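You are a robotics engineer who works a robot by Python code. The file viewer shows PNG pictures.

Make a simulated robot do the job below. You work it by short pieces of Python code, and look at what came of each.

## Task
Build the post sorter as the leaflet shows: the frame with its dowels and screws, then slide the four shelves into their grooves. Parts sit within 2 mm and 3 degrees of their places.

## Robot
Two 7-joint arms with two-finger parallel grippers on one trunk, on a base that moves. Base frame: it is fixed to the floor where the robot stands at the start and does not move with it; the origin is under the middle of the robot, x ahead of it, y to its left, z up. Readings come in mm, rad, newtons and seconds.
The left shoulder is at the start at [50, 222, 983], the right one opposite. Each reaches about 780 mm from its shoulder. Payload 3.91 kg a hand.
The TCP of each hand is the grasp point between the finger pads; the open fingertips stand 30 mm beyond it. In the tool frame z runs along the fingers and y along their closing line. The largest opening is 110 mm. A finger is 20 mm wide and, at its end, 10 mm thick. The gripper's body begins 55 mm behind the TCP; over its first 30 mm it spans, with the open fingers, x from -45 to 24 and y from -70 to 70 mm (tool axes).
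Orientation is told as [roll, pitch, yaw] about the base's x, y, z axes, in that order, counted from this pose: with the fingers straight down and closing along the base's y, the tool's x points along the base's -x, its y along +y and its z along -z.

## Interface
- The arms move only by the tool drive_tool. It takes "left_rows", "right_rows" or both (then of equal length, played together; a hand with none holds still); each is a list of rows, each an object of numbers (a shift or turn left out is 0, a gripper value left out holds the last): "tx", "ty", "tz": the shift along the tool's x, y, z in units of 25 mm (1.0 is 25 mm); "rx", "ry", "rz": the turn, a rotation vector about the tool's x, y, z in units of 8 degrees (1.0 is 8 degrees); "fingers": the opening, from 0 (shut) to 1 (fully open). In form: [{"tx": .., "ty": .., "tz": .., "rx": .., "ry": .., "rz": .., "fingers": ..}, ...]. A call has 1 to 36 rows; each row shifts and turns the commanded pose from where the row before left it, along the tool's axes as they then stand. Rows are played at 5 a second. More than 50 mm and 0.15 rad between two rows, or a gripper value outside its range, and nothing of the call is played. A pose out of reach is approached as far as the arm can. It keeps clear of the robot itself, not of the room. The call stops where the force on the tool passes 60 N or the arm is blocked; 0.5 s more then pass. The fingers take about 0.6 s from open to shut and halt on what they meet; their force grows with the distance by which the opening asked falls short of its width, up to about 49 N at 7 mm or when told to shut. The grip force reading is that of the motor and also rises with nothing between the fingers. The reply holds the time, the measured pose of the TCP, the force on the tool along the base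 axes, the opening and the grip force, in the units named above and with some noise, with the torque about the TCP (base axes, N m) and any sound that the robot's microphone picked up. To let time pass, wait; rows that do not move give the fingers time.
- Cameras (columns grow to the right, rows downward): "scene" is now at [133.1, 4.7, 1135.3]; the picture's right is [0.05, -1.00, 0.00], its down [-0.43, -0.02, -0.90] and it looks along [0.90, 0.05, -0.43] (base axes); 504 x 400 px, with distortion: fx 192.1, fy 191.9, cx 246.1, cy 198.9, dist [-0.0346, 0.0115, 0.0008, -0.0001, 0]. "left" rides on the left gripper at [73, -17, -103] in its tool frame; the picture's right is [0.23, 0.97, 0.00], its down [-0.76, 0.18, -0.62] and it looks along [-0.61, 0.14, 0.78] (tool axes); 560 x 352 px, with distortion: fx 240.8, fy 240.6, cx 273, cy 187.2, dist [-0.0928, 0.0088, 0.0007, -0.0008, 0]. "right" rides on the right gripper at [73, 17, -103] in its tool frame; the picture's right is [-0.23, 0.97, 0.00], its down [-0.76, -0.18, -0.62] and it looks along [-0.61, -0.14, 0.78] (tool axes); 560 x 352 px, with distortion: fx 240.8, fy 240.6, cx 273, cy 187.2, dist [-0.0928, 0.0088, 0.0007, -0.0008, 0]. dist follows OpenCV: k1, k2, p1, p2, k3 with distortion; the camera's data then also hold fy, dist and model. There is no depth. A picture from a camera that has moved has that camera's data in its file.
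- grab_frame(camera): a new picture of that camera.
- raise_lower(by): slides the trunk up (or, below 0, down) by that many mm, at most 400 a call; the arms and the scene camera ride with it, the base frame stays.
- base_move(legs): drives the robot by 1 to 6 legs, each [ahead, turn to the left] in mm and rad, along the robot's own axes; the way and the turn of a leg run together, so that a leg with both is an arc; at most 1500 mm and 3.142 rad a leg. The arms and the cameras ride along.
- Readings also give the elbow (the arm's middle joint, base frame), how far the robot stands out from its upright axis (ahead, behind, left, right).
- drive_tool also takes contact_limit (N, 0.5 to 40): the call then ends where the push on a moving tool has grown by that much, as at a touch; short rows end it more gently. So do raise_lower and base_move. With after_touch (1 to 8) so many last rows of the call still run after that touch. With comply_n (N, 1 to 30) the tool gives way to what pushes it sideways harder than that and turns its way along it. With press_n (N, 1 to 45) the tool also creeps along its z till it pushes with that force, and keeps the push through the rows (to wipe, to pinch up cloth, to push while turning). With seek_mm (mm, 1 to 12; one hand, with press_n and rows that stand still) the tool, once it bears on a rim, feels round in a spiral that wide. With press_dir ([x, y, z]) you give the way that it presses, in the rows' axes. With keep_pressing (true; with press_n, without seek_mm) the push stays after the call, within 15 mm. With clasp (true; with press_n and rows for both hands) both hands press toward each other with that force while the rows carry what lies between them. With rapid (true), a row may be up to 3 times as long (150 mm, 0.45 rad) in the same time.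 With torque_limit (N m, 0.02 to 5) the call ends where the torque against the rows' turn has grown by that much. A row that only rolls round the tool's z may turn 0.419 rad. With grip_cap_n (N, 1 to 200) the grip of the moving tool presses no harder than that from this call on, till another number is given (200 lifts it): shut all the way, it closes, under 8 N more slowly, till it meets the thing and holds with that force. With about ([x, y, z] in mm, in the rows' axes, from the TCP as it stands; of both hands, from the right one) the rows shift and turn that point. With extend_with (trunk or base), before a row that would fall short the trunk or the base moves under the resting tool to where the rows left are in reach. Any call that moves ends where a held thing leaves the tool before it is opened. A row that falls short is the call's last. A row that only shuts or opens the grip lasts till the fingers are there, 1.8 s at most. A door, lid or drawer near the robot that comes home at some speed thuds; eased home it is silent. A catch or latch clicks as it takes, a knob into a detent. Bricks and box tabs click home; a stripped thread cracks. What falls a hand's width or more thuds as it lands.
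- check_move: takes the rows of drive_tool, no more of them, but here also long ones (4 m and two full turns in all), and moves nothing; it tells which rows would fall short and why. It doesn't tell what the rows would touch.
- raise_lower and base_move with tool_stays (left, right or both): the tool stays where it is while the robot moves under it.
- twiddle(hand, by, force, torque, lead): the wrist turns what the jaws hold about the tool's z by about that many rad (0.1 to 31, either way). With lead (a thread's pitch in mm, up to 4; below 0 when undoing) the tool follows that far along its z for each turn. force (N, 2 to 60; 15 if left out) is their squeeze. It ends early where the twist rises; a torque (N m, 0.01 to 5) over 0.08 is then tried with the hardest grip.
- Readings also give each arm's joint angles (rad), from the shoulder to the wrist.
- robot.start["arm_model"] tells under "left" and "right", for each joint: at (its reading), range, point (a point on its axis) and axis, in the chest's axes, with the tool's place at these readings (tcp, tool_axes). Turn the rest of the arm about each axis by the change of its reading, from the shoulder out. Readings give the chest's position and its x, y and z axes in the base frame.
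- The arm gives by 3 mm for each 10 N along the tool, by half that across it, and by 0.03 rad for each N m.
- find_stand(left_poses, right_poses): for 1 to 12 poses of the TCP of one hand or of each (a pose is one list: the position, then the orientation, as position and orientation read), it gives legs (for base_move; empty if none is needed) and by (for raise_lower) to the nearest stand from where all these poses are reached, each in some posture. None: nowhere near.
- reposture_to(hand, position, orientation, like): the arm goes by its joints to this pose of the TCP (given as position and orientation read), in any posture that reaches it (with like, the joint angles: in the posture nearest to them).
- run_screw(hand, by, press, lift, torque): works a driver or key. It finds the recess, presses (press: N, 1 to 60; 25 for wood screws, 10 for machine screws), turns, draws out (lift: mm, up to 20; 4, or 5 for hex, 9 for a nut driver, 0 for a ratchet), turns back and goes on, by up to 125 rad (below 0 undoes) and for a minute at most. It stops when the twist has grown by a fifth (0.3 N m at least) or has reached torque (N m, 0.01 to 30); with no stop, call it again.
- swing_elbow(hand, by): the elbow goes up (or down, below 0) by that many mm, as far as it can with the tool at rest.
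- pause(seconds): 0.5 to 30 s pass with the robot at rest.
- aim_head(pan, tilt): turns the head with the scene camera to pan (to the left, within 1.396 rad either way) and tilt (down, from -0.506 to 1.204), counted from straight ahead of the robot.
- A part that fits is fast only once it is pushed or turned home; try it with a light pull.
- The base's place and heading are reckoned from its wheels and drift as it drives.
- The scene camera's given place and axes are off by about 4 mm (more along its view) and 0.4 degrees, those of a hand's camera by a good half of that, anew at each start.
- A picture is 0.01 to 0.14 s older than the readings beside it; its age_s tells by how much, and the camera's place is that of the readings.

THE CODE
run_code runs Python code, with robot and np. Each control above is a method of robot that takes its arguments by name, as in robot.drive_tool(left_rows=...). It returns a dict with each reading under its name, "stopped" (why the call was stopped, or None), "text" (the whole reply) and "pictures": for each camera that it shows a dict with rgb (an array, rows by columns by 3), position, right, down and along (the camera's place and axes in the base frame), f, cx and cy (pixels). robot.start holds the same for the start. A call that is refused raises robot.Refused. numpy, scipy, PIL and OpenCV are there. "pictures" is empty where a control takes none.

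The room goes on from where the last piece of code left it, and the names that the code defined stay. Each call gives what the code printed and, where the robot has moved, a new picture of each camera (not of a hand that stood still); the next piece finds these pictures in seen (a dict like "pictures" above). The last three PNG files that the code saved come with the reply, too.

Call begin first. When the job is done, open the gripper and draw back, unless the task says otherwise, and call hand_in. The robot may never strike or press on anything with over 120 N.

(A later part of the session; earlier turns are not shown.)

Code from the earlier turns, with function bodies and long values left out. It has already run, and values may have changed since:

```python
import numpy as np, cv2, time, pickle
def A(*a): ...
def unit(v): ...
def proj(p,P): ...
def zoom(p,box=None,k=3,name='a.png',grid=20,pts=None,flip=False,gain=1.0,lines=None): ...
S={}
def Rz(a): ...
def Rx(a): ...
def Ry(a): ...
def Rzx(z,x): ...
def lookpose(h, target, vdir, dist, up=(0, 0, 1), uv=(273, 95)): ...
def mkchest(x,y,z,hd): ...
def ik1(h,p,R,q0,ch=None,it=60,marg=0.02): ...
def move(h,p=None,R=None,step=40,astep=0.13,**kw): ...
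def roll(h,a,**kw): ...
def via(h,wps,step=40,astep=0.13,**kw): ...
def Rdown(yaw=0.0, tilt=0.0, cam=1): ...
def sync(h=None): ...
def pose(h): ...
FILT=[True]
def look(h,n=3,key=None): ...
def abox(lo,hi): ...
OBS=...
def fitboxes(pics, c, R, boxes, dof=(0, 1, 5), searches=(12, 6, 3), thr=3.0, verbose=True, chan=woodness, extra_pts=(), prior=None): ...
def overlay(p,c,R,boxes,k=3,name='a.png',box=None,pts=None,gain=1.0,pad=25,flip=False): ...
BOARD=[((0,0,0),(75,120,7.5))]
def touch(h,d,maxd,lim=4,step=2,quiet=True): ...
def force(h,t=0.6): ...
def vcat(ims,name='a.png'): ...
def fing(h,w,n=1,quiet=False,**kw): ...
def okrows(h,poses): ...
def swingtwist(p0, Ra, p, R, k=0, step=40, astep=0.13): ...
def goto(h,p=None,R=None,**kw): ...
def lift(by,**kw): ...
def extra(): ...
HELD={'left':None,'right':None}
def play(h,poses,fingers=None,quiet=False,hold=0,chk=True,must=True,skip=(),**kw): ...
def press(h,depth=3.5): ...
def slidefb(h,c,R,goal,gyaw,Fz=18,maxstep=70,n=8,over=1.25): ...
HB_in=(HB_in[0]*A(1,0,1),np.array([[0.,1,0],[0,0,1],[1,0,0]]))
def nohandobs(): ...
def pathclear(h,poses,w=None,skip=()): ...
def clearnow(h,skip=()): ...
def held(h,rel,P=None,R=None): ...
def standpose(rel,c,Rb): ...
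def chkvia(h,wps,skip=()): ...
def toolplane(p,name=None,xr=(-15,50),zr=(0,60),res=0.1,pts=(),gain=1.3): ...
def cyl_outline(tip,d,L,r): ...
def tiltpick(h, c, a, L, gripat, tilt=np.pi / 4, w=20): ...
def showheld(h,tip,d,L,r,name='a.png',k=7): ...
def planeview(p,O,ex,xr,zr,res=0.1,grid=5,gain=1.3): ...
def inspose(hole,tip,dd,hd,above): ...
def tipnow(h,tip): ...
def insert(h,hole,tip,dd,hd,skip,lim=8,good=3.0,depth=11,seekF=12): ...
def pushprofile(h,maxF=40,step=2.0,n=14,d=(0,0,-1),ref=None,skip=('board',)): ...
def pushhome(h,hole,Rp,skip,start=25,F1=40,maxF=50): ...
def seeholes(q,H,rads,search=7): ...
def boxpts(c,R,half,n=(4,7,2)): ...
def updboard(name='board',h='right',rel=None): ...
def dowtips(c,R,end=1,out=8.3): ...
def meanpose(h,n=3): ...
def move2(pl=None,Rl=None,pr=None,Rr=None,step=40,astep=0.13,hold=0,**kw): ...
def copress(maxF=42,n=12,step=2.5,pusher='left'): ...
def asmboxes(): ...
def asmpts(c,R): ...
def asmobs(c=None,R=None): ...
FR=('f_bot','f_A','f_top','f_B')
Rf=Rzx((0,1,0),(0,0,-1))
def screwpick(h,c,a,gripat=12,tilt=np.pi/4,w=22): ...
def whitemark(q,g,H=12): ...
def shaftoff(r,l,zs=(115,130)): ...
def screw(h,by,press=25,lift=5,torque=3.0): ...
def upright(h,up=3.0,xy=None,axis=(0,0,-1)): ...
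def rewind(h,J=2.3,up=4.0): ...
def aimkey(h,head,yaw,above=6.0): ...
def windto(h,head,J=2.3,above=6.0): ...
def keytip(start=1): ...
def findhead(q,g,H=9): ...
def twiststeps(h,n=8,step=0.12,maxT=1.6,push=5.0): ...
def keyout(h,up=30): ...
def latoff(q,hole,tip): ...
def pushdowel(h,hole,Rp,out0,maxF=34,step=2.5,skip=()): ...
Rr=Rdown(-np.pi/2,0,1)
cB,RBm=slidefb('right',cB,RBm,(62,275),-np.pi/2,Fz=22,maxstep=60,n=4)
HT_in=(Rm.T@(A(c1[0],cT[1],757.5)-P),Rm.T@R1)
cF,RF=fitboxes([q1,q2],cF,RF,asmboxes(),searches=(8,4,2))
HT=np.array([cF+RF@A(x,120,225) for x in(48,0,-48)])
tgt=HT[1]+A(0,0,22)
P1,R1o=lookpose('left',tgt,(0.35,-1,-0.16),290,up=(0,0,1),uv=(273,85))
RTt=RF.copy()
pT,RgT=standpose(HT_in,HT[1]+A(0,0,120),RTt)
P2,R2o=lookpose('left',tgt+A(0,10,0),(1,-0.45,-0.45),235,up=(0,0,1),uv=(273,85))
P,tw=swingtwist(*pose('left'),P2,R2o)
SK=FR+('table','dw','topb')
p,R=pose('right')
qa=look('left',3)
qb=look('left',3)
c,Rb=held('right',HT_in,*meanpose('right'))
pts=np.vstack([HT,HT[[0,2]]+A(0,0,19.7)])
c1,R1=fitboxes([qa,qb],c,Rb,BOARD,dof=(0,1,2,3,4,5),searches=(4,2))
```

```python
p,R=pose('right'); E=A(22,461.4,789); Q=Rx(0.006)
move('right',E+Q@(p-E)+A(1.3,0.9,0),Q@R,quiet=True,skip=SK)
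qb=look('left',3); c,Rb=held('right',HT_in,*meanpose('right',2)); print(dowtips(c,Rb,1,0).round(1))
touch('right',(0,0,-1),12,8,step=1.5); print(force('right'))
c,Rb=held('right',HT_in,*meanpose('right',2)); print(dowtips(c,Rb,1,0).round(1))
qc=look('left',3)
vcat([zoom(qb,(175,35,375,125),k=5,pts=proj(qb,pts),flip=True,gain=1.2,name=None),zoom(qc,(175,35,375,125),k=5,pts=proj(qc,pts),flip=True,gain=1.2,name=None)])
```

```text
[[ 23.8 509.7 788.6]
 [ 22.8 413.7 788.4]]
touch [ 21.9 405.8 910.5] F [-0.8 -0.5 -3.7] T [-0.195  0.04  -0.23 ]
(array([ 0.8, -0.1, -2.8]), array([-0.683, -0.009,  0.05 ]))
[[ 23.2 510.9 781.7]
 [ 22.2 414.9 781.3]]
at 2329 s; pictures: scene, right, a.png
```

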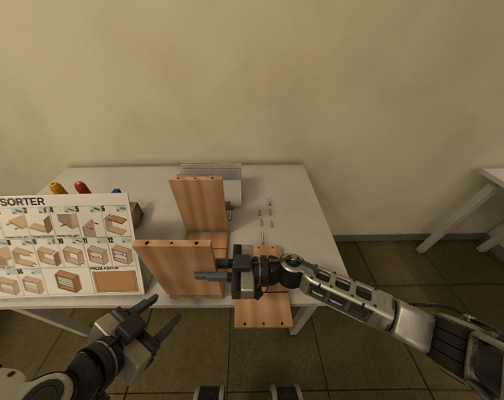

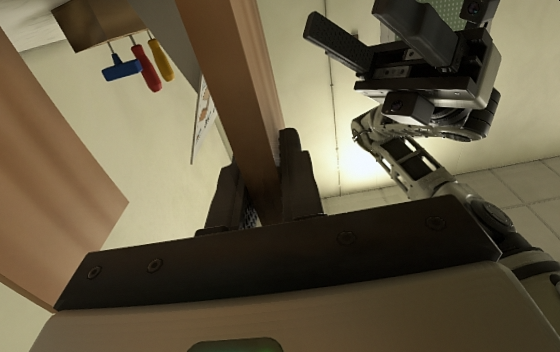

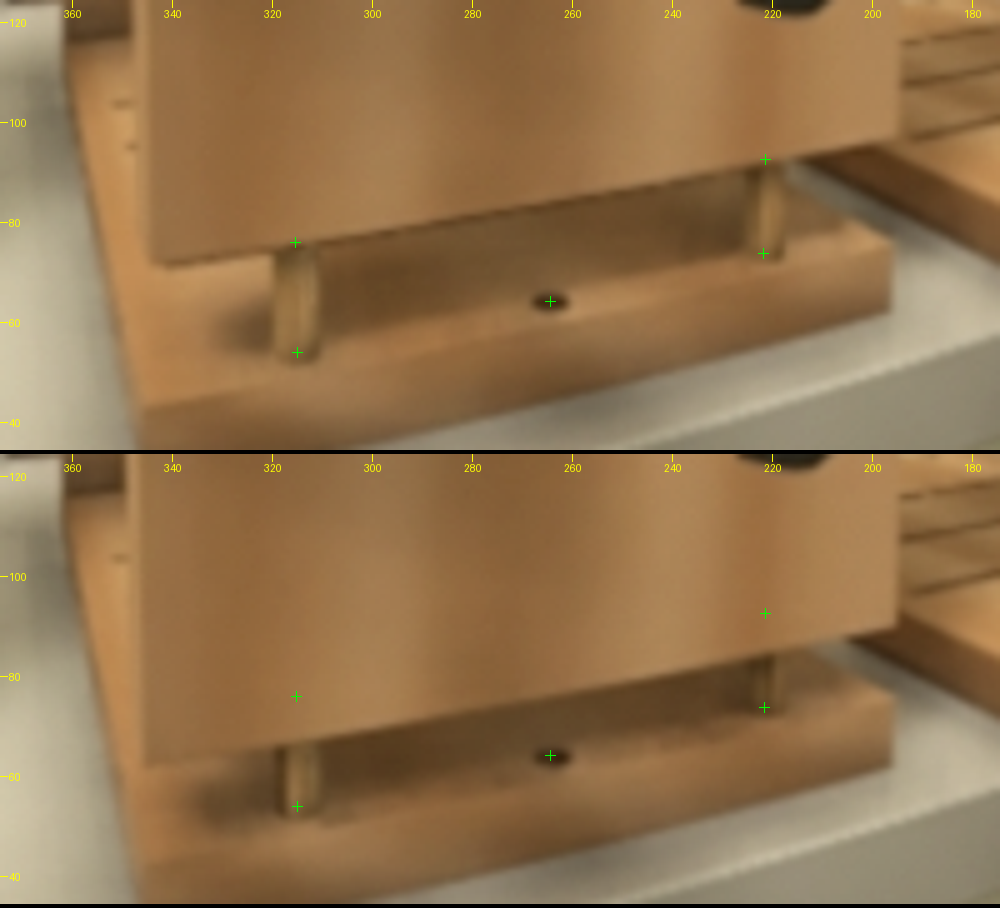

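```python
c,Rb=held('right',HT_in); OBS['topb']=(c,Rb,A(75,120,8)); topc=c+A(0,0,120); print(topc)
Rp=Rdown(-0.3,0,-1)
W=[(A(-40,600,900),Rdown(-0.9,0.6,-1)),(A(-10,620,1000),Rdown(-0.9,0.3,-1)),(A(10,600,1090),Rdown(-0.6,0.1,-1)),(topc+A(0,0,70),Rp)]
chkvia('left',W)
```

```text
[  23.935  462.608 1021.726]
14 (('topb', 24.7, 0), ('topb', 153.7, 4)) left hand would fall short: row 1, 2, 4, 5, 6, 7, 8, 9, 10, 11, 12, 13, 14 (row 1: joint 4 at its end (1 is at the shoulder); short by 20.0 mm and 0.087 rad; another posture of the arm reaches the last pose; with extend_with the r
at 2329 s; pictures: scene
```

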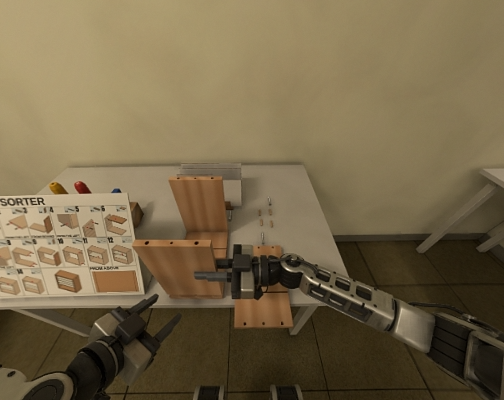

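```python
for W in ([(P1,R1o),(A(20,610,900),Rdown(-0.9,0.3,-1)),(A(30,610,1090),Rdown(-0.6,0.1,-1)),(topc+A(0,0,70),Rp)],
          [(P1+A(0,10,0),R1o),(A(-10,620,950),R1o),(A(10,610,1090),Rdown(-1.2,0.6,-1)),(topc+A(0,0,70),Rp)]):
    chkvia('left',W)
goto('left',P1,R1o); print(S['left_joint angles'])
for W in ([(A(20,610,900),Rdown(-0.9,0.3,-1)),(A(30,610,1090),Rdown(-0.6,0.1,-1)),(topc+A(0,0,70),Rp)],
          [(A(-10,620,950),R1o),(A(10,610,1090),Rdown(-1.2,0.6,-1)),(topc+A(0,0,70),Rp)]):
    chkvia('left',W)
```

```text
24 (('topb', 19.3, 1), ('topb', 69.0, 23)) left hand would fall short: row 18, 19, 20, 21, 22, 23, 24 (row 18: joint 6, 7 at its end (1 is at the shoulder); short by 28.0 mm and 0.052 rad; another posture of the arm reaches the last pose; with extend_with the robot looks f
24 (('topb', 20.9, 1), ('leaf', 152.6, 6)) left hand would fall short: row 21, 22, 23, 24 (row 21: joint 2, 7 at its end (1 is at the shoulder); short by 18.0 mm and 0.122 rad; another posture of the arm reaches the last pose; with extend_with the robot looks for a place f
L p [-32.6 615.5 858.2] o [ 0.477 -1.096 -1.762] F [0.2 0.  0. ] T [ 0.001 -0.01  -0.02 ] w 60.0 g 0.1 
[1.012, 1.546, -2.046, 1.817, 0.093, 0.773, 0.335]
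17 (('leaf', 30.1, 7), ('topb', 67.8, 16)) left hand would fall short: row 11, 12, 13, 14, 15, 16, 17 (row 11: joint 6, 7 at its end (1 is at the shoulder); short by 30.0 mm and 0.052 rad; another posture of the arm reaches the last pose; with extend_with the robot looks f
17 (('topb', 35.8, 13), ('leaf', 162.6, 0)) left hand would fall short: row 14, 15, 16, 17 (row 14: joint 2, 7 at its end (1 is at the shoulder); short by 18.0 mm and 0.122 rad; another posture of the arm reaches the last pose; with extend_with the robot looks for a place f
at 2331 s; pictures: scene, left
```

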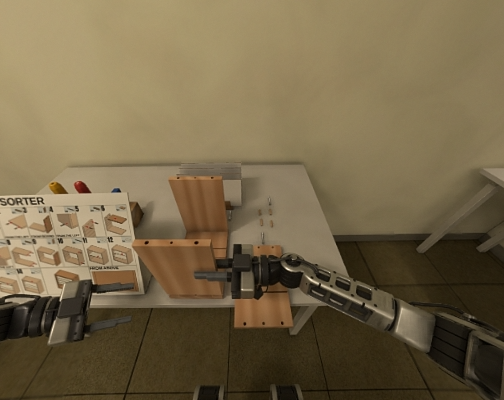

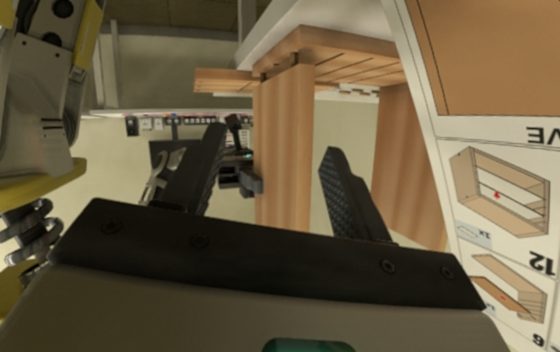

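```python
move('left',A(-10,630,1000),R1o,quiet=True,fingers=0); print(S['left_joint angles'])
roll('left',np.pi,quiet=True); print(S['left_joint angles'])
Rp=Rdown(0,0,1)
W=[(A(20,620,1095),Rdown(-1.2,0.6,1)),(A(23,520,1100),Rdown(-0.6,0.15,1)),(topc+A(0,0,65),Rp)]
chkvia('left',W); via('left',W); print(S['left_joint angles'])
move('left',topc+A(0,0,38),Rp,skip=('topb',),quiet=True)
q=look('left',2); zoom(q,(170,60,400,230),k=4,pts=proj(q,np.array([topc,topc+RF@A(48,0,0),topc-RF@A(48,0,0)])))
```

```text
[1.075, 1.876, -1.651, 2.066, -0.257, 0.885, 0.948]
[1.798, 1.946, -2.18, 2.049, -0.569, 0.988, -1.904]
16 (('topb', 35.0, 15), ('topb', 202.0, 15)) every row is in reach
L p [  26.1  461.8 1086.2] o [-0.005  0.    -3.133] F [ 0.7 -0.8 -0.1] T [ 0.001 -0.01   0.02 ] w 0.0 g 37.8 
[1.803, 0.808, -1.52, 2.208, -1.312, 1.656, 1.428]
at 2340 s; pictures: scene, right, left, a.png
```

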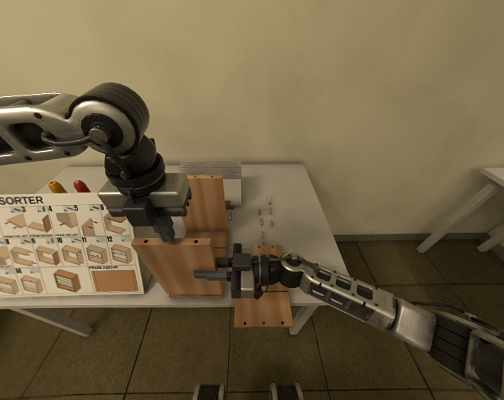

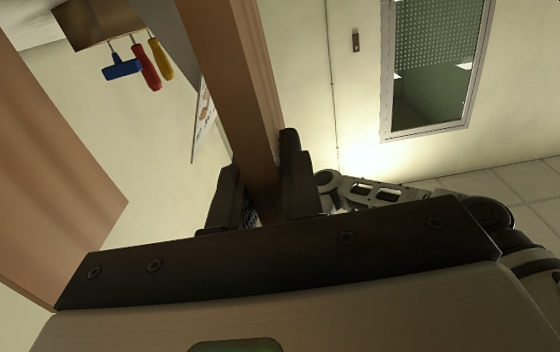

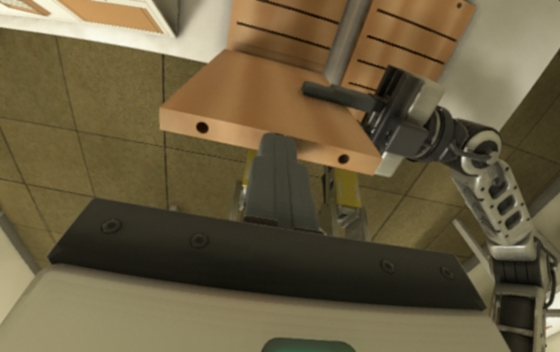

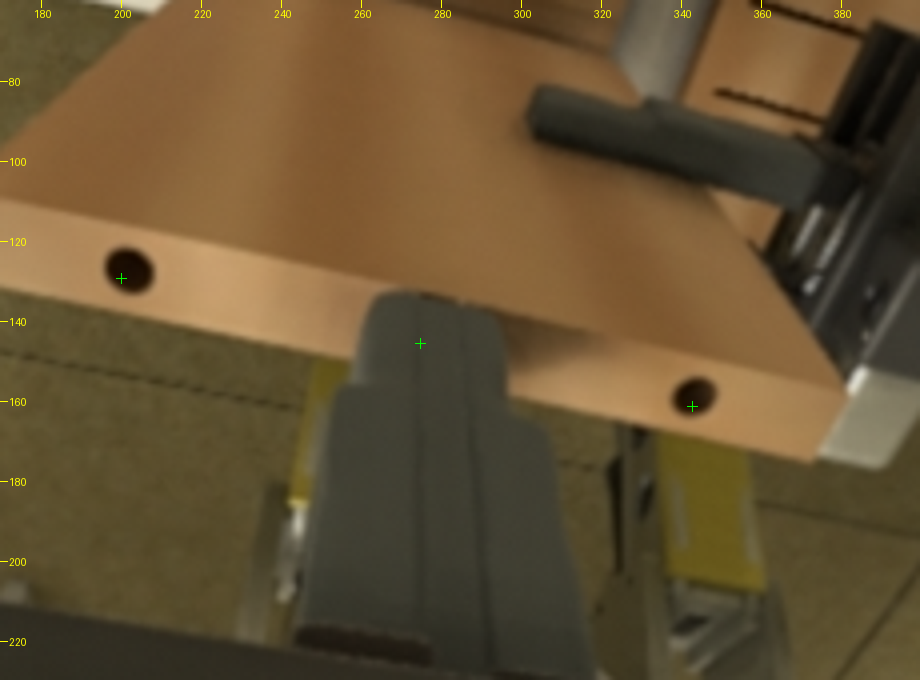

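```python
touch('left',(0,0,-1),14,4)
copress(44,n=16)
```

```text
touch [  24.7  462.9 1049.3] F [0.3 0.1 0.5] T [-0.024  0.038 -0.01 ]
 P [  24.5  463.1 1049.3] [-0.1 -1.3  4.5] | hold [ 22.  406.4 910.4] [0.2 0.5 2.7] [-0.159 -0.016 -0.04 ]
 P [  24.3  462.8 1048.8] [-1.6  0.2 10.8] | hold [ 22.9 406.4 909.4] [ 0.6 -0.   2.4] [ 0.015 -0.049  0.01 ]
 P [  24.7  464.4 1048.4] [ 1.3  0.  14.8] | hold [ 23.1 406.7 909.3] [-0.7  1.6 -1.5] [-0.047 -0.035  0.04 ]
 P [  24.8  462.7 1048.3] [-0.7  0.7 18.6] | hold [ 23.5 407.  908. ] [-1.7  1.5 -3. ] [ 0.001  0.091 -0.08 ]
 P [  24.2  464.  1047.3] [-0.3 -0.5 23. ] | hold [ 23.1 406.2 907.3] [-2.1  2.1 -3.2] [0.004 0.061 0.03 ]
 P [  23.7  462.2 1046.5] [ 0.1  0.7 26.9] | hold [ 22.7 404.9 908.4] [-2.9  1.8 -2.4] [-0.017  0.069 -0.03 ]
 P [  25.3  462.8 1045.4] [-3.1  1.4 29.9] | hold [ 23.6 405.9 906.6] [ 1.1  1.8 -2. ] [0.024 0.063 0.05 ]
 P [  24.   463.2 1045.3] [-0.8  2.8 33.9] | hold [ 22.8 404.6 906.1] [-1.6  0.2 -3.4] [0.013 0.072 0.01 ]
 P [  24.1  463.2 1044.8] [-1.9  4.  39.8] | hold [ 22.9 404.6 905.6] [-1.8  0.8 -5.9] [0.096 0.14  0.02 ]
 P [  25.   461.3 1043.2] [-3.   4.1 44.7] | hold [ 22.7 405.2 903.7] [ 0.6  1.8 -4.7] [0.042 0.085 0.1  ]
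at 2354 s; pictures: scene, right, left
```

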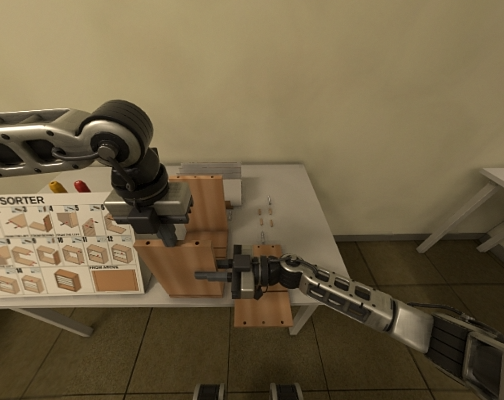

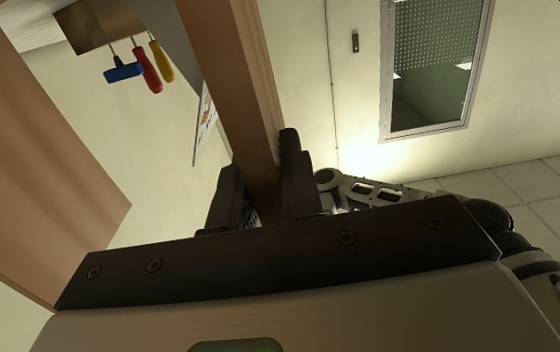

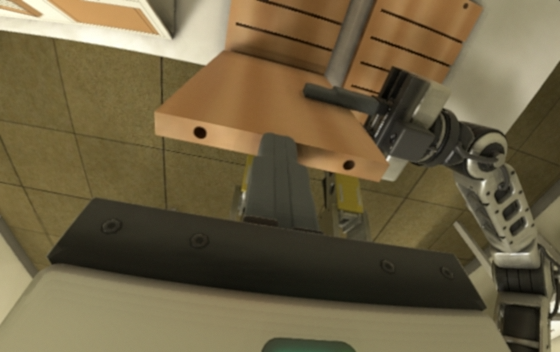

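```python
p,R=pose('left'); FILT[0]=False
move('left',A(p[0],p[1],1062),step=6,skip=('topb',),quiet=True); FILT[0]=True
c,Rb=held('right',HT_in); OBS['topb']=(c,Rb,A(75,120,8)); topc=A(24.3,462.6,1013.3)
fing('right',45,3,quiet=True); HELD['right']=None; sync('right')
p,R=pose('right'); move('right',p+A(0,-75,10),step=15,quiet=True,skip=('topb',))
move('left',topc+A(0,55,60),Rdown(np.pi/2,0,1),quiet=True,skip=('topb',)); print(S['left_joint angles'])
W=[(A(40,280,1000),Rf),(A(30,330,1100),Rzx(unit((0,0.6,-1)),(0,-1,0))),(topc+A(0,-55,60),Rr)]
chkvia('right',W)
```

```text
[1.854, 1.025, -1.613, 2.267, -1.332, 1.628, 2.826]
16 (('leftbody', 17.3, 15), ('leftbody', 25.4, 15)) every row is in reach
at 2362 s; pictures: scene, right, left
```

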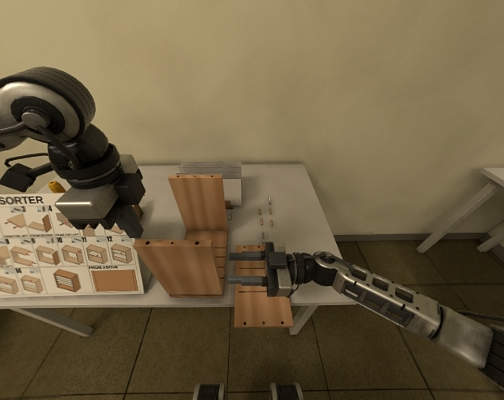

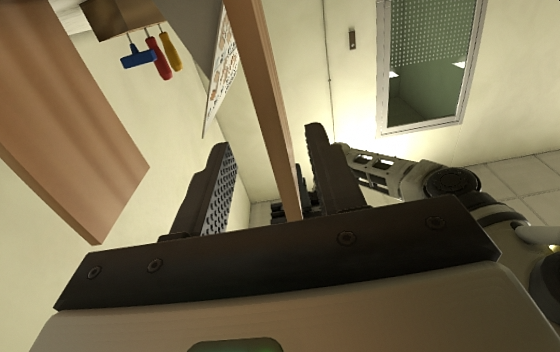

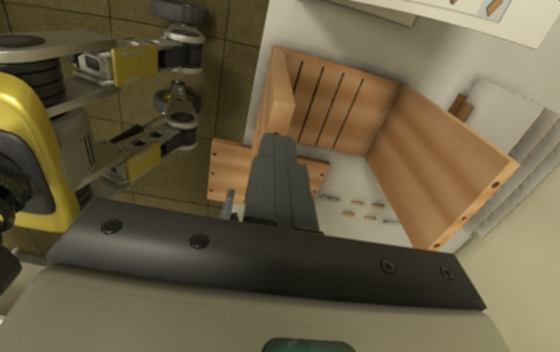

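```python
via('right',W,fingers=0); print(S['right_joint angles'])
for h,s_ in(('left',1),('right',-1)):
    move(h,topc+A(0,55*s_,37),quiet=True,skip=('topb',),step=10); touch(h,(0,0,-1),12,4)
src='''
def press2(maxF=45,n=24,step=2.5,zhome=None):
    FILT[0]=False
    for i in range(n):
        Fl,Fr=S['left_ft_force'][2],S['right_ft_force'][2]
        if max(Fl,Fr)>maxF-1.5: break
        st=min(step,max(1.0,(maxF-max(Fl,Fr))*0.35)); d=np.clip((Fl-Fr)*0.12,-0.8,0.8)
        r=move2(pl=pose('left')[0]+A(0,0,-(st-d)),pr=pose('right')[0]+A(0,0,-(st+d)),hold=3)
        print(' L',S['left_position'],S['left_ft_force'],'| R',S['right_position'],S['right_ft_force']); extra()
        if r['stopped']: print(r['stopped']); break
    FILT[0]=True
'''
open('lib24.py','a').write(src); exec(src)
press2(40)
```

```text
tight: hand ('leftbody', 17.3, 15) arm ('leftbody', 25.4, 15)
R p [  23.6  409.3 1074.6] o [0.001 0.007 1.568] F [ 0.2  0.2 -0.1] T [ 0.001 -0.01  -0.03 ] w 0.0 g 37.4 
[2.342, -0.171, -2.072, 1.658, -0.726, 1.047, 2.944]
  tight: hand ('rightbody', 15.4, 0) arm ('rightbody', 23.0, 0)
touch [  25.6  517.7 1044.3] F [-0.5  0.2  0.4] T [0.008 0.021 0.   ]
  tight: hand ('leftbody', 17.2, 0) arm ('leftbody', 25.3, 2)
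touch [  24.3  409.5 1042.5] F [ 0.3 -0.4  0.5] T [ 0.013 -0.029 -0.01 ]
 L [  25.4  517.8 1044.2] [-0.3  0.5  4.3] | R [  24.2  409.4 1042.4] [0.3 1.1 6.1]
 L [  25.5  517.7 1044.2] [-0.4  1.5 14.6] | R [  24.4  409.3 1042.4] [-0.9  0.1 11.2]
 L [  25.6  517.7 1044.1] [-1.   2.2 19.1] | R [  24.3  409.4 1042.4] [ 0.5  0.3 17.7]
 L [  25.9  518.8 1043.8] [-0.4  3.2 22.6] | R [  25.   409.2 1042.7] [-1.6 -0.7 20.9]
 L [  24.5  518.3 1041.7] [ 0.3  3.9 22.7] | R [  23.6  409.5 1042.2] [-0.4 -1.2 26.6]
 L [  24.4  517.8 1040.3] [-0.8  6.8 26.8] | R [  23.8  409.  1040.2] [-0.6 -3.7 26.5]
 L [  24.8  517.9 1039.9] [ 0.6  6.8 32.3] | R [  23.1  409.8 1038.5] [-1.9 -2.3 29. ]
 L [  24.   518.5 1038.5] [-0.8  4.4 33.3] | R [  22.5  409.1 1038.2] [ 0.5 -1.6 31.3]
 L [  25.7  518.3 1037.8] [ 1.2  4.5 33.2] | R [  23.7  409.3 1036.8] [-1.5 -2.9 36.1]
 L [  24.4  518.2 1036.8] [ 0.1  5.6 36.8] | R [  22.1  408.7 1037. ] [-0.7 -1.9 36.6]
 L [  24.3  518.3 1036.5] [-1.2  5.5 39.4] | R [  22.1  408.7 1036.7] [-0.2 -2.6 35.6]
at 2382 s; pictures: scene, right, left
```

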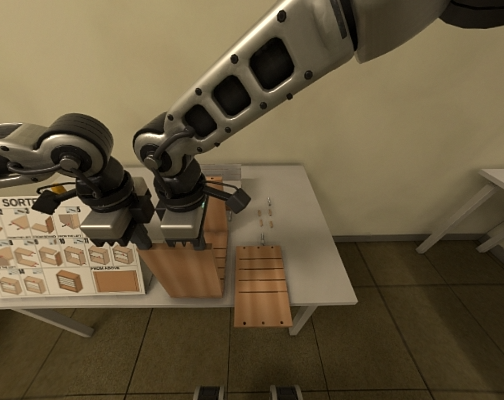

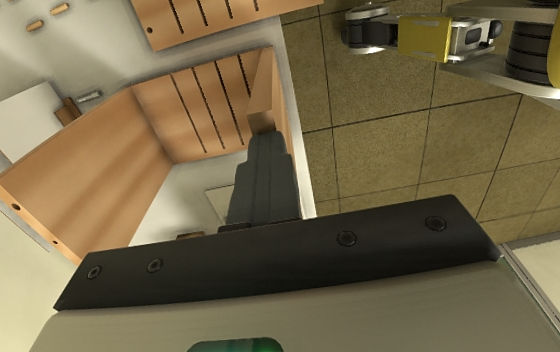

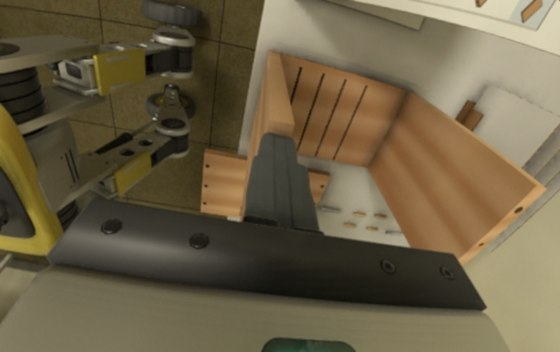

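```python
press2(46,step=1.2)
```

```text
L [  24.8  518.7 1035.1] [ 0.8  6.1 38.6] | R [  22.9  409.5 1036.1] [-1.3 -3.  39.4]
 L [  24.9  518.7 1034.6] [ 0.9  5.5 41.1] | R [  23.   409.5 1035.6] [-1.1 -2.5 39.8]
 L [  25.5  517.6 1034. ] [-0.8  7.6 41.5] | R [  23.4  409.5 1032.7] [-0.6 -4.8 41.9]
 L [  25.5  517.5 1034. ] [ 1.   8.9 42.5] | R [  23.6  409.4 1032.7] [-1.3 -4.4 45.5]
at 2385 s; pictures: scene
```

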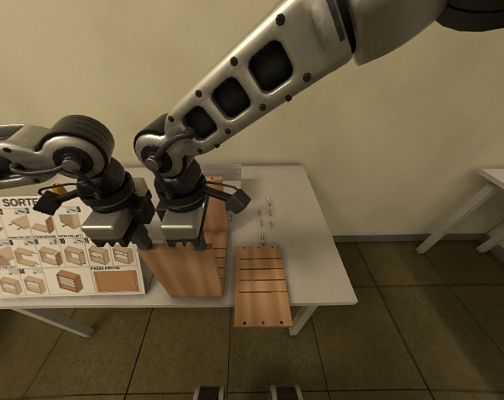

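```python
FILT[0]=False
a,b=pose('left')[0],pose('right')[0]
move2(pl=A(a[0],a[1],1050),pr=A(b[0],b[1],1050),step=4); FILT[0]=True
move2(pl=A(30,560,1100),pr=A(40,330,1100))
ASM=['bot','A','top']; del OBS['topb']; OBS.pop('dw',None); asmobs(cF,RF)
move('right',A(110,250,1000),Rr,quiet=True)
P,R=lookpose('right',HT[1]+A(7,0,0),(-0.25,1,-0.55),260,up=(0,0,1),uv=(273,85)); print(P,R.round(2))
goto('right',P,R,fingers=70); q=look('right',4); print(S['right_joint angles'])
m=proj(q,HT[1]).astype(int); zoom(q,(m[0]-70,m[1]-55,m[0]+70,m[1]+50),k=7,flip=True,gain=1.3)
```

```text
[ 55.217 362.302 870.666] [[ 0.38 -0.91 -0.18]
 [-0.6  -0.39  0.7 ]
 [-0.71 -0.16 -0.69]]
  tight: hand ('f_top', 11.7, 7) arm ('f_top', 131.0, 7)
R p [ 57.6 361.3 872. ] o [-0.238 -0.785  2.147] F [ 0.2 -0.2 -0.7] T [ 0.028  0.023 -0.01 ] w 70.2 g 0.1 
[1.391, 0.431, -2.019, 1.682, -0.986, 0.464, 1.796]
at 2394 s; pictures: scene, right, left, a.png
```

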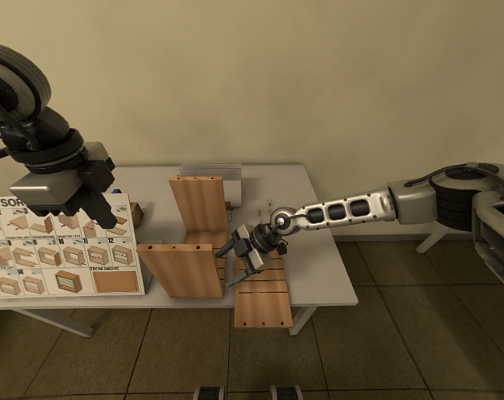

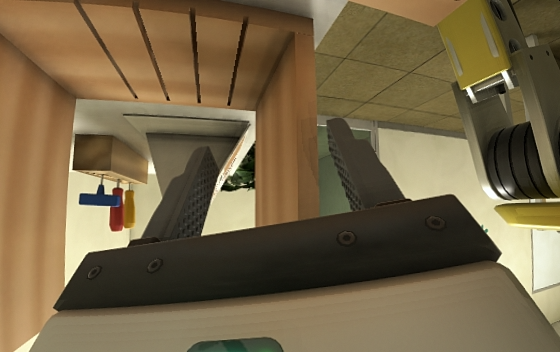

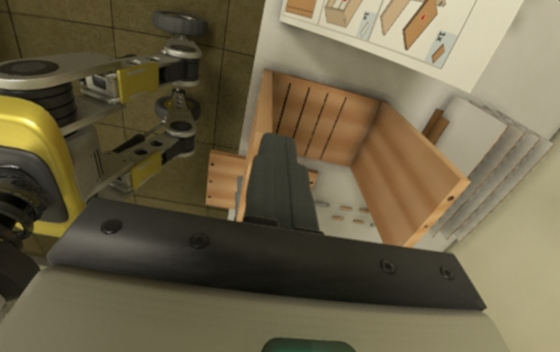

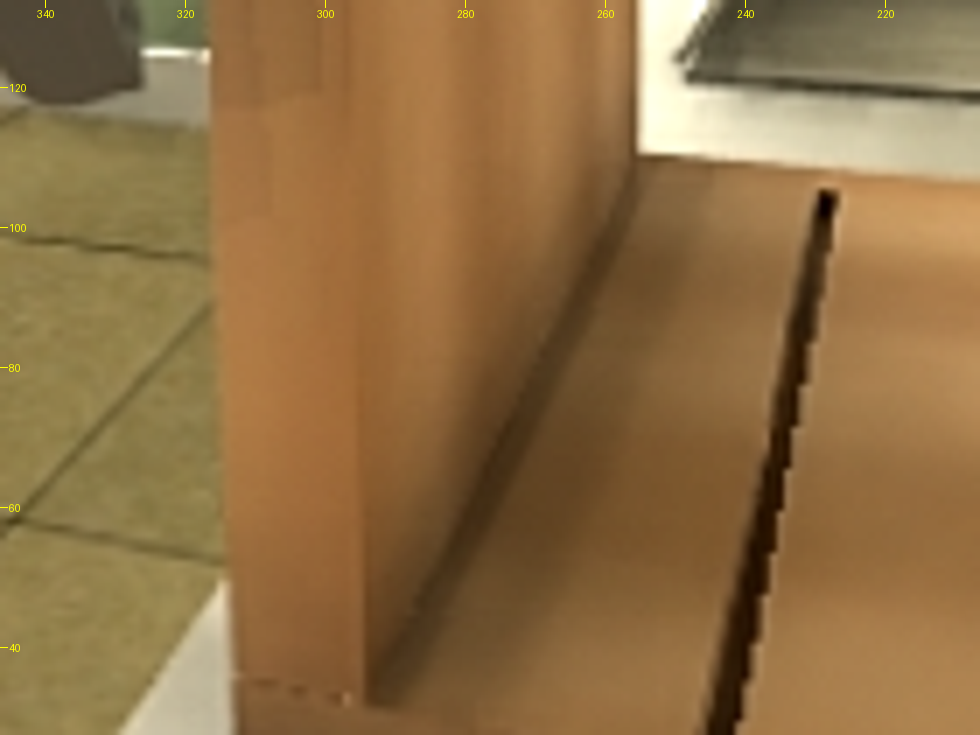

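```python
for zc in(950,1050,1150):
  for ub in(-305,-230):
    ch=mkchest(ub,318,zc,0)
    for u in(60,130):
        for sx in(1,-1):
            R=Rzx((0,1,0),(sx,0,0)); out=[]
            for v in(-35,-105):
                q,ok=ik1('right',A(u,v,758),R,A([0.3,0.9,-0.6,1.2,-0.6,1.6,0.0 if sx>0 else -2.9]),ch); out.append((ok,q.round(2).tolist()))
            if sx>0: print(zc,ub,u,sx,out)
```

```text
950 -305 60 1 [(True, [0.18, 1.17, -0.34, 1.31, -0.38, 1.68, -0.24]), (True, [0.36, 1.12, -0.38, 0.97, -0.45, 1.96, -0.24])]
950 -305 130 1 [(True, [0.57, 0.94, -0.46, 0.97, -0.57, 1.81, -0.14]), (False, [1.11, 1.03, -1.57, 0.6, 0.0, 1.99, -0.46])]
950 -230 60 1 [(True, [-0.5, 1.58, -0.18, 1.56, 0.0, 1.58, -0.68]), (True, [-0.28, 1.4, -0.18, 1.26, -0.18, 1.85, -0.51])]
950 -230 130 1 [(True, [0.15, 1.18, -0.33, 1.33, -0.37, 1.67, -0.25]), (True, [0.32, 1.14, -0.37, 0.99, -0.43, 1.95, -0.25])]
1050 -305 60 1 [(True, [0.28, 0.95, -0.47, 0.98, -0.57, 1.81, -0.42]), (False, [0.82, 1.03, -1.57, 0.6, 0.0, 1.99, -0.75])]
1050 -305 130 1 [(True, [0.71, 0.73, -0.66, 0.45, -0.7, 1.99, -0.47]), (False, [0.92, 0.88, -1.57, 0.4, 0.0, 1.99, -0.65])]
1050 -230 60 1 [(True, [-0.11, 1.13, -0.37, 1.27, -0.41, 1.7, -0.56]), (True, [0.08, 1.09, -0.41, 0.91, -0.48, 1.98, -0.58])]
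1050 -230 130 1 [(True, [0.26, 0.96, -0.46, 1.0, -0.56, 1.8, -0.43]), (False, [0.82, 1.05, -1.57, 0.61, 0.0, 1.99, -0.76])]
1150 -305 60 1 [(False, [0.68, 0.7, -1.57, 0.27, 0.0, 1.99, -0.89]), (False, [0.68, 0.83, -1.57, 0.33, 0.0, 1.99, -0.89])]
1150 -305 130 1 [(False, [0.48, 0.7, -0.45, 0.6, -0.85, 1.86, -0.52]), (False, [0.78, 0.72, -1.58, 0.18, 0.0, 1.99, -0.79])]
1150 -230 60 1 [(True, [0.16, 0.83, -0.52, 0.74, -0.66, 1.9, -0.74]), (False, [0.55, 0.95, -1.57, 0.48, 0.0, 1.99, -1.02])]
1150 -230 130 1 [(False, [0.67, 0.71, -1.57, 0.28, -0.0, 1.99, -0.9]), (False, [0.67, 0.84, -1.57, 0.34, 0.0, 1.99, -0.9])]
at 2394 s; pictures: none, as the robot has not moved
```

```python
p,R=pose('right'); move('right',p+A(10,-70,30),quiet=True,skip=('f_top',))
del OBS['B']
goto('right',A(70,270,880),Rr,fingers=110,quiet=True); print(S['right_joint angles'])
q=look('right',2); cB,RBm=fitboxes([q],cB,RBm,BOARD)
move('right',A(cB[0],cB[1],805),Rr,quiet=True)
press('right',7)
cB,RBm=slidefb('right',cB,RBm,(62,150),-np.pi/2,Fz=22,maxstep=65,n=3)
cB,RBm=slidefb('right',cB,RBm,(126,85),-np.pi/2,Fz=22,maxstep=60,n=4)
p,R=pose('right'); move('right',p+A(0,0,15),step=4,quiet=True); move('right',p+A(0,0,110),quiet=True)
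OBS['B']=(cB,RBm,A(75,120,7.5))
```

```text
[1.962, 0.023, -2.508, 1.824, -1.253, 0.625, 3.004]
fit [ 61.1 277.4 757.5] rot [ 0.    0.   -1.57] n 35 med 0.1 sd [0.13 0.08 0.12]
Traceback (most recent call last):
  File "code225", line 5, in <module>
    move('right',A(cB[0],cB[1],805),Rr,quiet=True)
    ~~~~^^^^^^^^^^^^^^^^^^^^^^^^^^^^^^^^^^^^^^^^^^
Halt: right hand would fall short: row 1, 2 (row 1: joint 3, 7 at its end (1 is at the shoulder); short by 10.0 mm and 0.0 rad; another posture of the arm reaches the last pose; with extend_with the robot looks for a place from which the rows are in reach)
at 2397 s; pictures: scene, right
```

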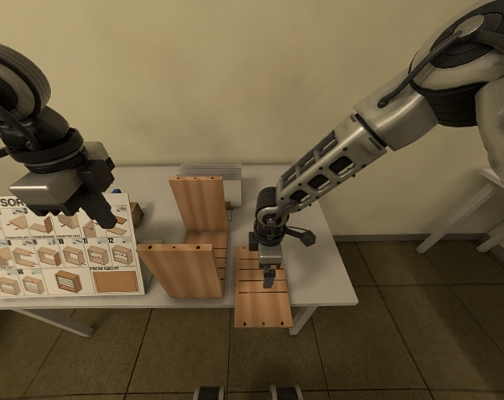

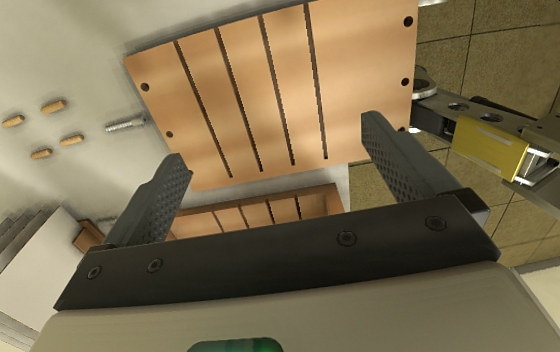

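```python
Rr2=Rdown(-1.2,0,1); move('right',A(62,275,880),Rr2,quiet=True)
move('left',A(60,600,1130),Rdown(0.3,0.3,1),quiet=True)
lift(-110,tool_stays='both'); print(S['right_joint angles'],S['left_joint angles'])
move('right',A(cB[0],cB[1],805),Rr2,quiet=True)
press('right',7)
cB,RBm=slidefb('right',cB,RBm,(62,150),-np.pi/2,Fz=22,maxstep=65,n=3)
cB,RBm=slidefb('right',cB,RBm,(126,85),-np.pi/2,Fz=22,maxstep=60,n=4)
p,R=pose('right'); move('right',p+A(0,0,15),step=4,quiet=True); move('right',p+A(0,0,110),quiet=True)
OBS['B']=(cB,RBm,A(75,120,7.5))
```

```text
chest [-303.   319.5 1092.2]
[2.157, 0.197, -2.281, 1.948, -1.126, 0.892, 2.573] [2.126, 1.112, -1.396, 2.023, -1.319, 1.963, 1.246]
touch [ 61.9 277.1 795.7] F [-0.2 -0.4  1.1] T [ 0.035 -0.047  0.01 ]
pressing [ 2.7 -0.4 17.9] [-0.071  0.204  0.03 ]
press [ 3.1 -1.4 19.2] tx -0.2
fit [ 62.1 216.6 757.5] rot [ 0.    0.   -1.57] n 18 med 0.14 sd [0.08 0.11 0.16]
press [-0.8  4.  19.5] tx -0.08
fit [ 61.3 149.7 757.5] rot [ 0.     0.    -1.571] n 18 med 0.16 sd [0.08 0.12 0.17]
press [-0.3  5.3 21.2] tx -0.12
fit [102.9 107.4 757.5] rot [ 0.     0.    -1.569] n 18 med 0.16 sd [0.08 0.11 0.16]
press [-4.6  5.2 20.7] tx -0.11
fit [116.2  87.3 757.5] rot [ 0.     0.    -1.581] n 19 med 0.13 sd [0.09 0.09 0.14]
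press [-9.3  1.5 18.5] tx 0.24
fit [117.7  86.7 757.5] rot [ 0.     0.    -1.581] n 22 med 0.1 sd [0.08 0.06 0.09]
press [-2.6  3.4 19.9] tx -0.32
fit [117.9  86.9 757.5] rot [ 0.    0.   -1.58] n 22 med 0.08 sd [0.07 0.06 0.09]
at 2428 s; pictures: scene, right, left
```

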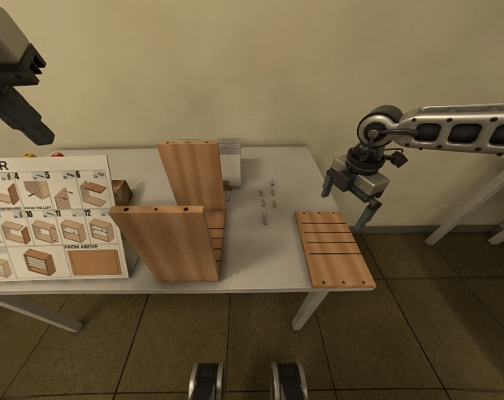

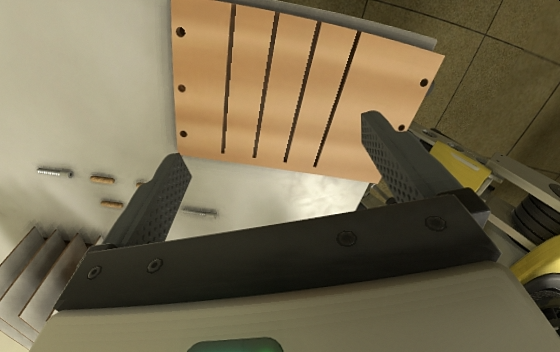

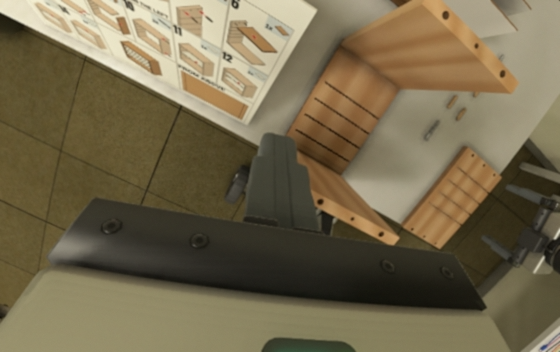

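```python
goto('right',A(150,260,1060),Rdown(1.3,0.3,1),quiet=True); q=look('right',3); print(S['right_joint angles'])
ql=look('left',3)
cF,RF=fitboxes([q,ql],cF,RF,asmboxes(),searches=(6,3,2)); asmobs(cF,RF)
overlay(q,cF,RF,asmboxes(),k=2,box=(0,0,560,260))
HU_in=(A(0,0,55.3),A(HB_in[1])); pG,RG=standpose(HU_in,cF,RF); print(pG,RG.round(3))
Ru=Rzx((0,1,0),(0,0,1))
move('right',A(230,200,960),Ru,quiet=True,fingers=50); print(S['right_joint angles'])
roll('right',np.pi,quiet=True); print(S['right_joint angles'])
move('right',pG+A(0,-75,15),RG); print(S['right_joint angles'])
```

```text
[1.922, 0.527, -1.555, 1.614, -1.197, 1.456, -0.185]
fit [248.4 462.7 885. ] rot [-1.571 -0.     1.574] n 127 med 0.37 sd [0.15 0.18 0.1 ]
[248.567 407.39  885.   ] [[ 0.    -1.    -0.003]
 [ 0.    -0.003  1.   ]
 [-1.     0.     0.   ]]
[1.0, 0.663, -1.0, 1.155, -0.468, 1.215, -1.587]
[1.347, 0.738, -1.653, 1.173, 0.065, 1.143, 1.269]
R p [246.6 332.3 902.2] o [-1.331 -1.568  2.906] F [-0.8 -1.1  0.9] T [-0.05  -0.005  0.   ] w 49.9 g 0.0 
[1.232, 0.367, -1.621, 0.937, 0.049, 1.014, 1.185]
at 2439 s; pictures: scene, right, a.png
```

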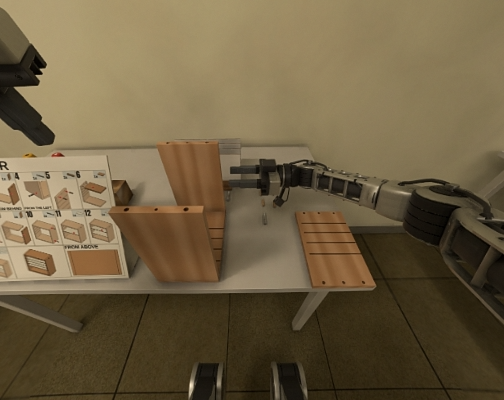

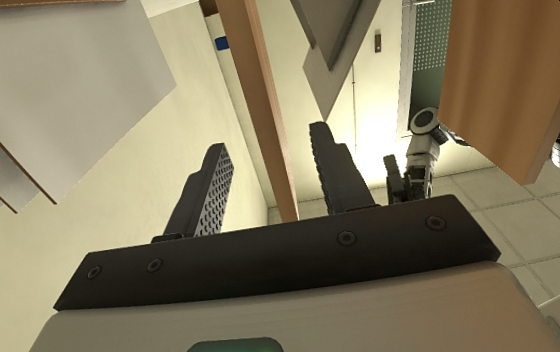

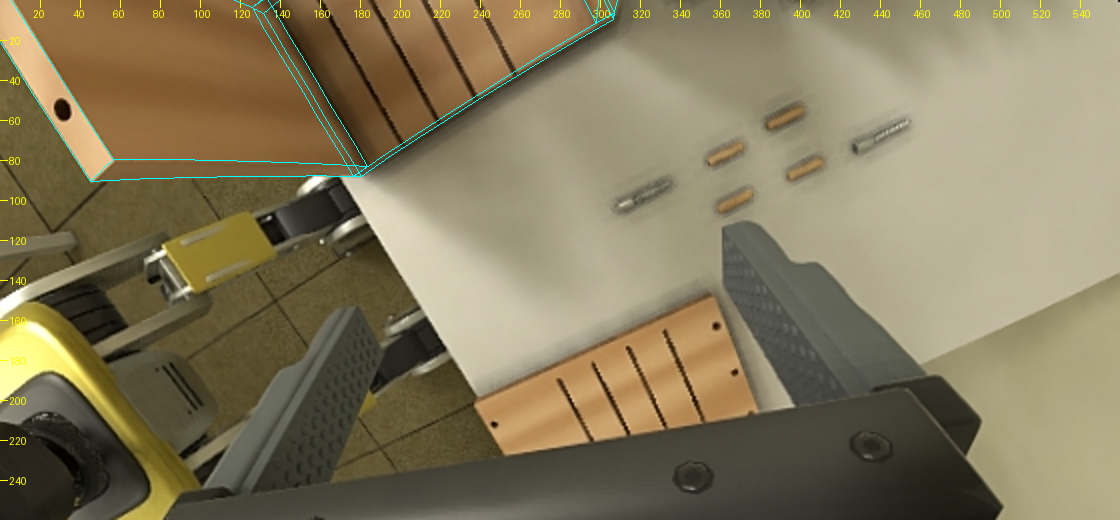

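```python
HU_in=(A(0,0,42),A(HB_in[1])); pG,RG=standpose(HU_in,cF,RF)
move('right',pG+A(0,-55,0),RG,quiet=True,skip=('f_bot',)); r=move('right',pG,RG,step=6,skip=('f_bot',),contact_limit=5,fingers=36); print(S['right_joint angles'])
fing('right',0,3,grip_cap_n=12); fing('right',0,3,grip_cap_n=200); print(force('right'))
asmobs(); HELD['right']=asmpts(*HU_in)
p,R=pose('right'); move('right',p+A(0,0,18),Ry(0.015)@R,step=3,skip=('table',),hold=2); print(force('right'))
ql=look('left',3); c,Rb=held('right',HU_in,*meanpose('right',2)); print(c,Rb.round(3))
c1,R1=fitboxes([ql],c,Rb,asmboxes(),dof=(0,1,2,3,4,5),searches=(6,3,2)); print(R1.round(3))
overlay(ql,c1,R1,asmboxes(),k=3)
```

```text
R p [248.5 420.6 883.1] o [ 2.82  -1.571 -1.242] F [ 0.6 -0.2 -1.2] T [ 0.019  0.012 -0.01 ] w 36.1 g 0.1 
[1.189, 0.103, -1.606, 0.714, 0.035, 0.972, 1.164]
R p [249.5 421.1 882.6] o [-0.092 -1.568  1.663] F [0.6 0.6 0.3] T [-0.029 -0.013 -0.04 ] w 15.2 g 11.5 
R p [249.5 421.1 882.6] o [-0.071 -1.569  1.643] F [ 0.9  0.3 -1.2] T [0.02  0.002 0.04 ] w 15.1 g 44.2 
(array([-0.8,  0. , -0.7]), array([-0.012,  0.019, -0.01 ]))
R p [249.1 422.1 901.7] o [ 1.174 -1.556  0.405] F [ -0.7  -0.5 -11.1] T [-0.425 -1.259  0.03 ] w 15.7 g 48.2 
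(array([ -0.1,   0.3, -10.9]), array([-0.428, -1.23 , -0.02 ]))
[249.479 462.448 900.952] [[-0.008 -0.014 -1.   ]
 [ 1.    -0.006 -0.008]
 [-0.006 -1.     0.014]]
fit [248.1 461.7 901.5] rot [-1.604  0.011  1.581] n 77 med 0.15 sd [0.22 0.25 0.37 0.14 0.13 0.2 ]
[[-0.01   0.033 -0.999]
 [ 1.    -0.011 -0.011]
 [-0.011 -0.999 -0.033]]
at 2451 s; pictures: scene, right, a.png
```

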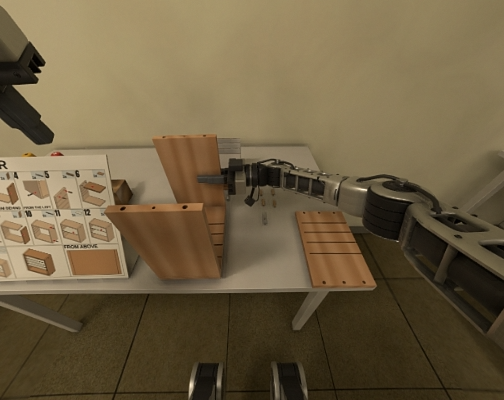

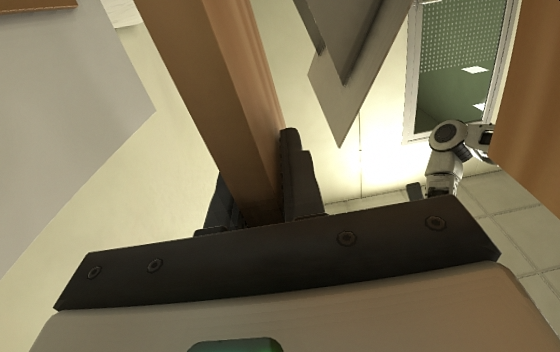

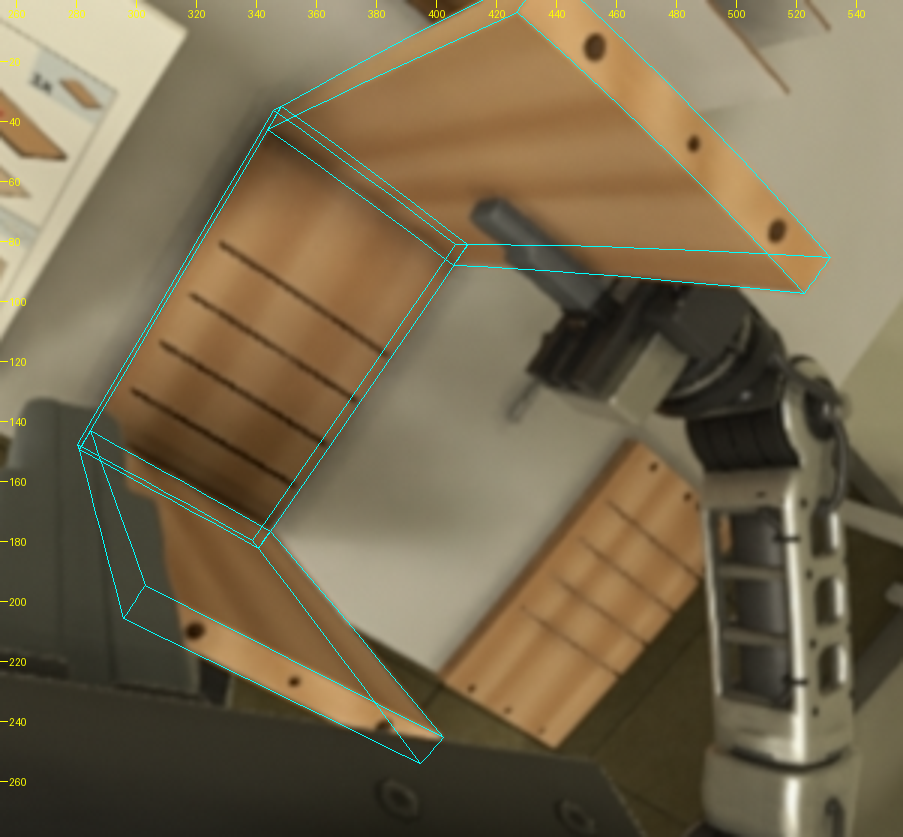

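```python
Rf3=Ry(0.03)@Rf
W=[(A(248,415,930),Rf3),(A(200,250,980),Rf3),(A(150,180,1065),Rf3)]
chkvia('right',W); via('right',W,step=12); print(S['right_joint angles'])
p,R=pose('right'); P=[(p,R@Rz(-(np.pi+0.09)*(i+1)/48)) for i in range(48)]
print(pathclear('right',P),okrows('right',P[1::2]))
play('right',P[:24]); print(force('right'))
```

```text
10 (('held:leftfing', 74.6, 0), ('shelves', 137.0, 0)) every row is in reach
R p [ 150.1  181.1 1065.4] o [ 1.593 -1.54  -0.02 ] F [ -0.6  -0.2 -11.5] T [-0.42  -1.209  0.01 ] w 15.9 g 49.3 
[1.58, 1.07, -1.667, 1.684, 0.056, 0.967, 1.492]
(('held:B', 31.1, 15), ('B', 241.8, 47)) (True, 'every row is in reach')
R p [ 150.7  179.9 1063.5] o [-1.573  0.004 -3.141] F [ -0.4  -0.1 -11.2] T [-0.46   0.466  0.   ] w 14.9 g 44.0 
(array([  0.8,  -0.9, -10.8]), array([-0.468,  0.455,  0.   ]))
at 2463 s; pictures: scene, right
```

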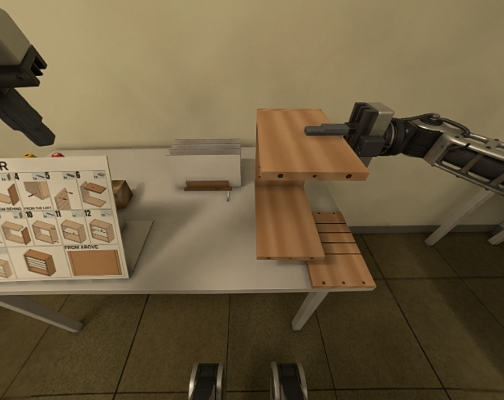

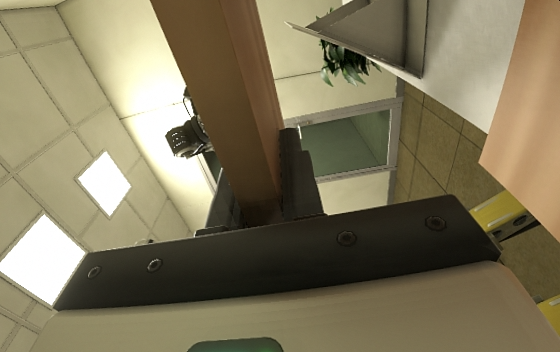

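```python
play('right',P[24:]); print(force('right'),S['right_joint angles'])
p,Rg=pose('right')
move('right',A(110,70,960),Rg,step=15); print(S['right_joint angles'])
asmobs(*held('right',HU_in))
W=[(A(120,500,1050),Rdown(0,0.3,1)),(A(240,420,900),Rdown(0,0.6,1)),(A(285,388,840),Rdown(0,0.7,1))]
chkvia('left',W)
```

```text
R p [ 148.9  180.2 1064. ] o [ 1.521  1.514 -0.047] F [  0.5   0.4 -11.2] T [-0.451  1.271  0.01 ] w 17.4 g 48.9 
(array([  0.8,  -0.3, -11.3]), array([-0.449,  1.251,  0.   ])) [1.087, 1.014, -1.0, 1.689, -0.349, 1.007, -1.419]
R p [109.7  68.7 957.6] o [ 1.511  1.513 -0.062] F [  0.2   0.3 -11.4] T [-0.432  1.283  0.01 ] w 17.4 g 48.9 
[0.742, 1.218, -0.935, 1.559, -0.22, 1.309, -1.794]
13 (('rack', 66.3, 12), ('leaf', 66.2, 12)) every row is in reach
at 2472 s; pictures: scene, right
```

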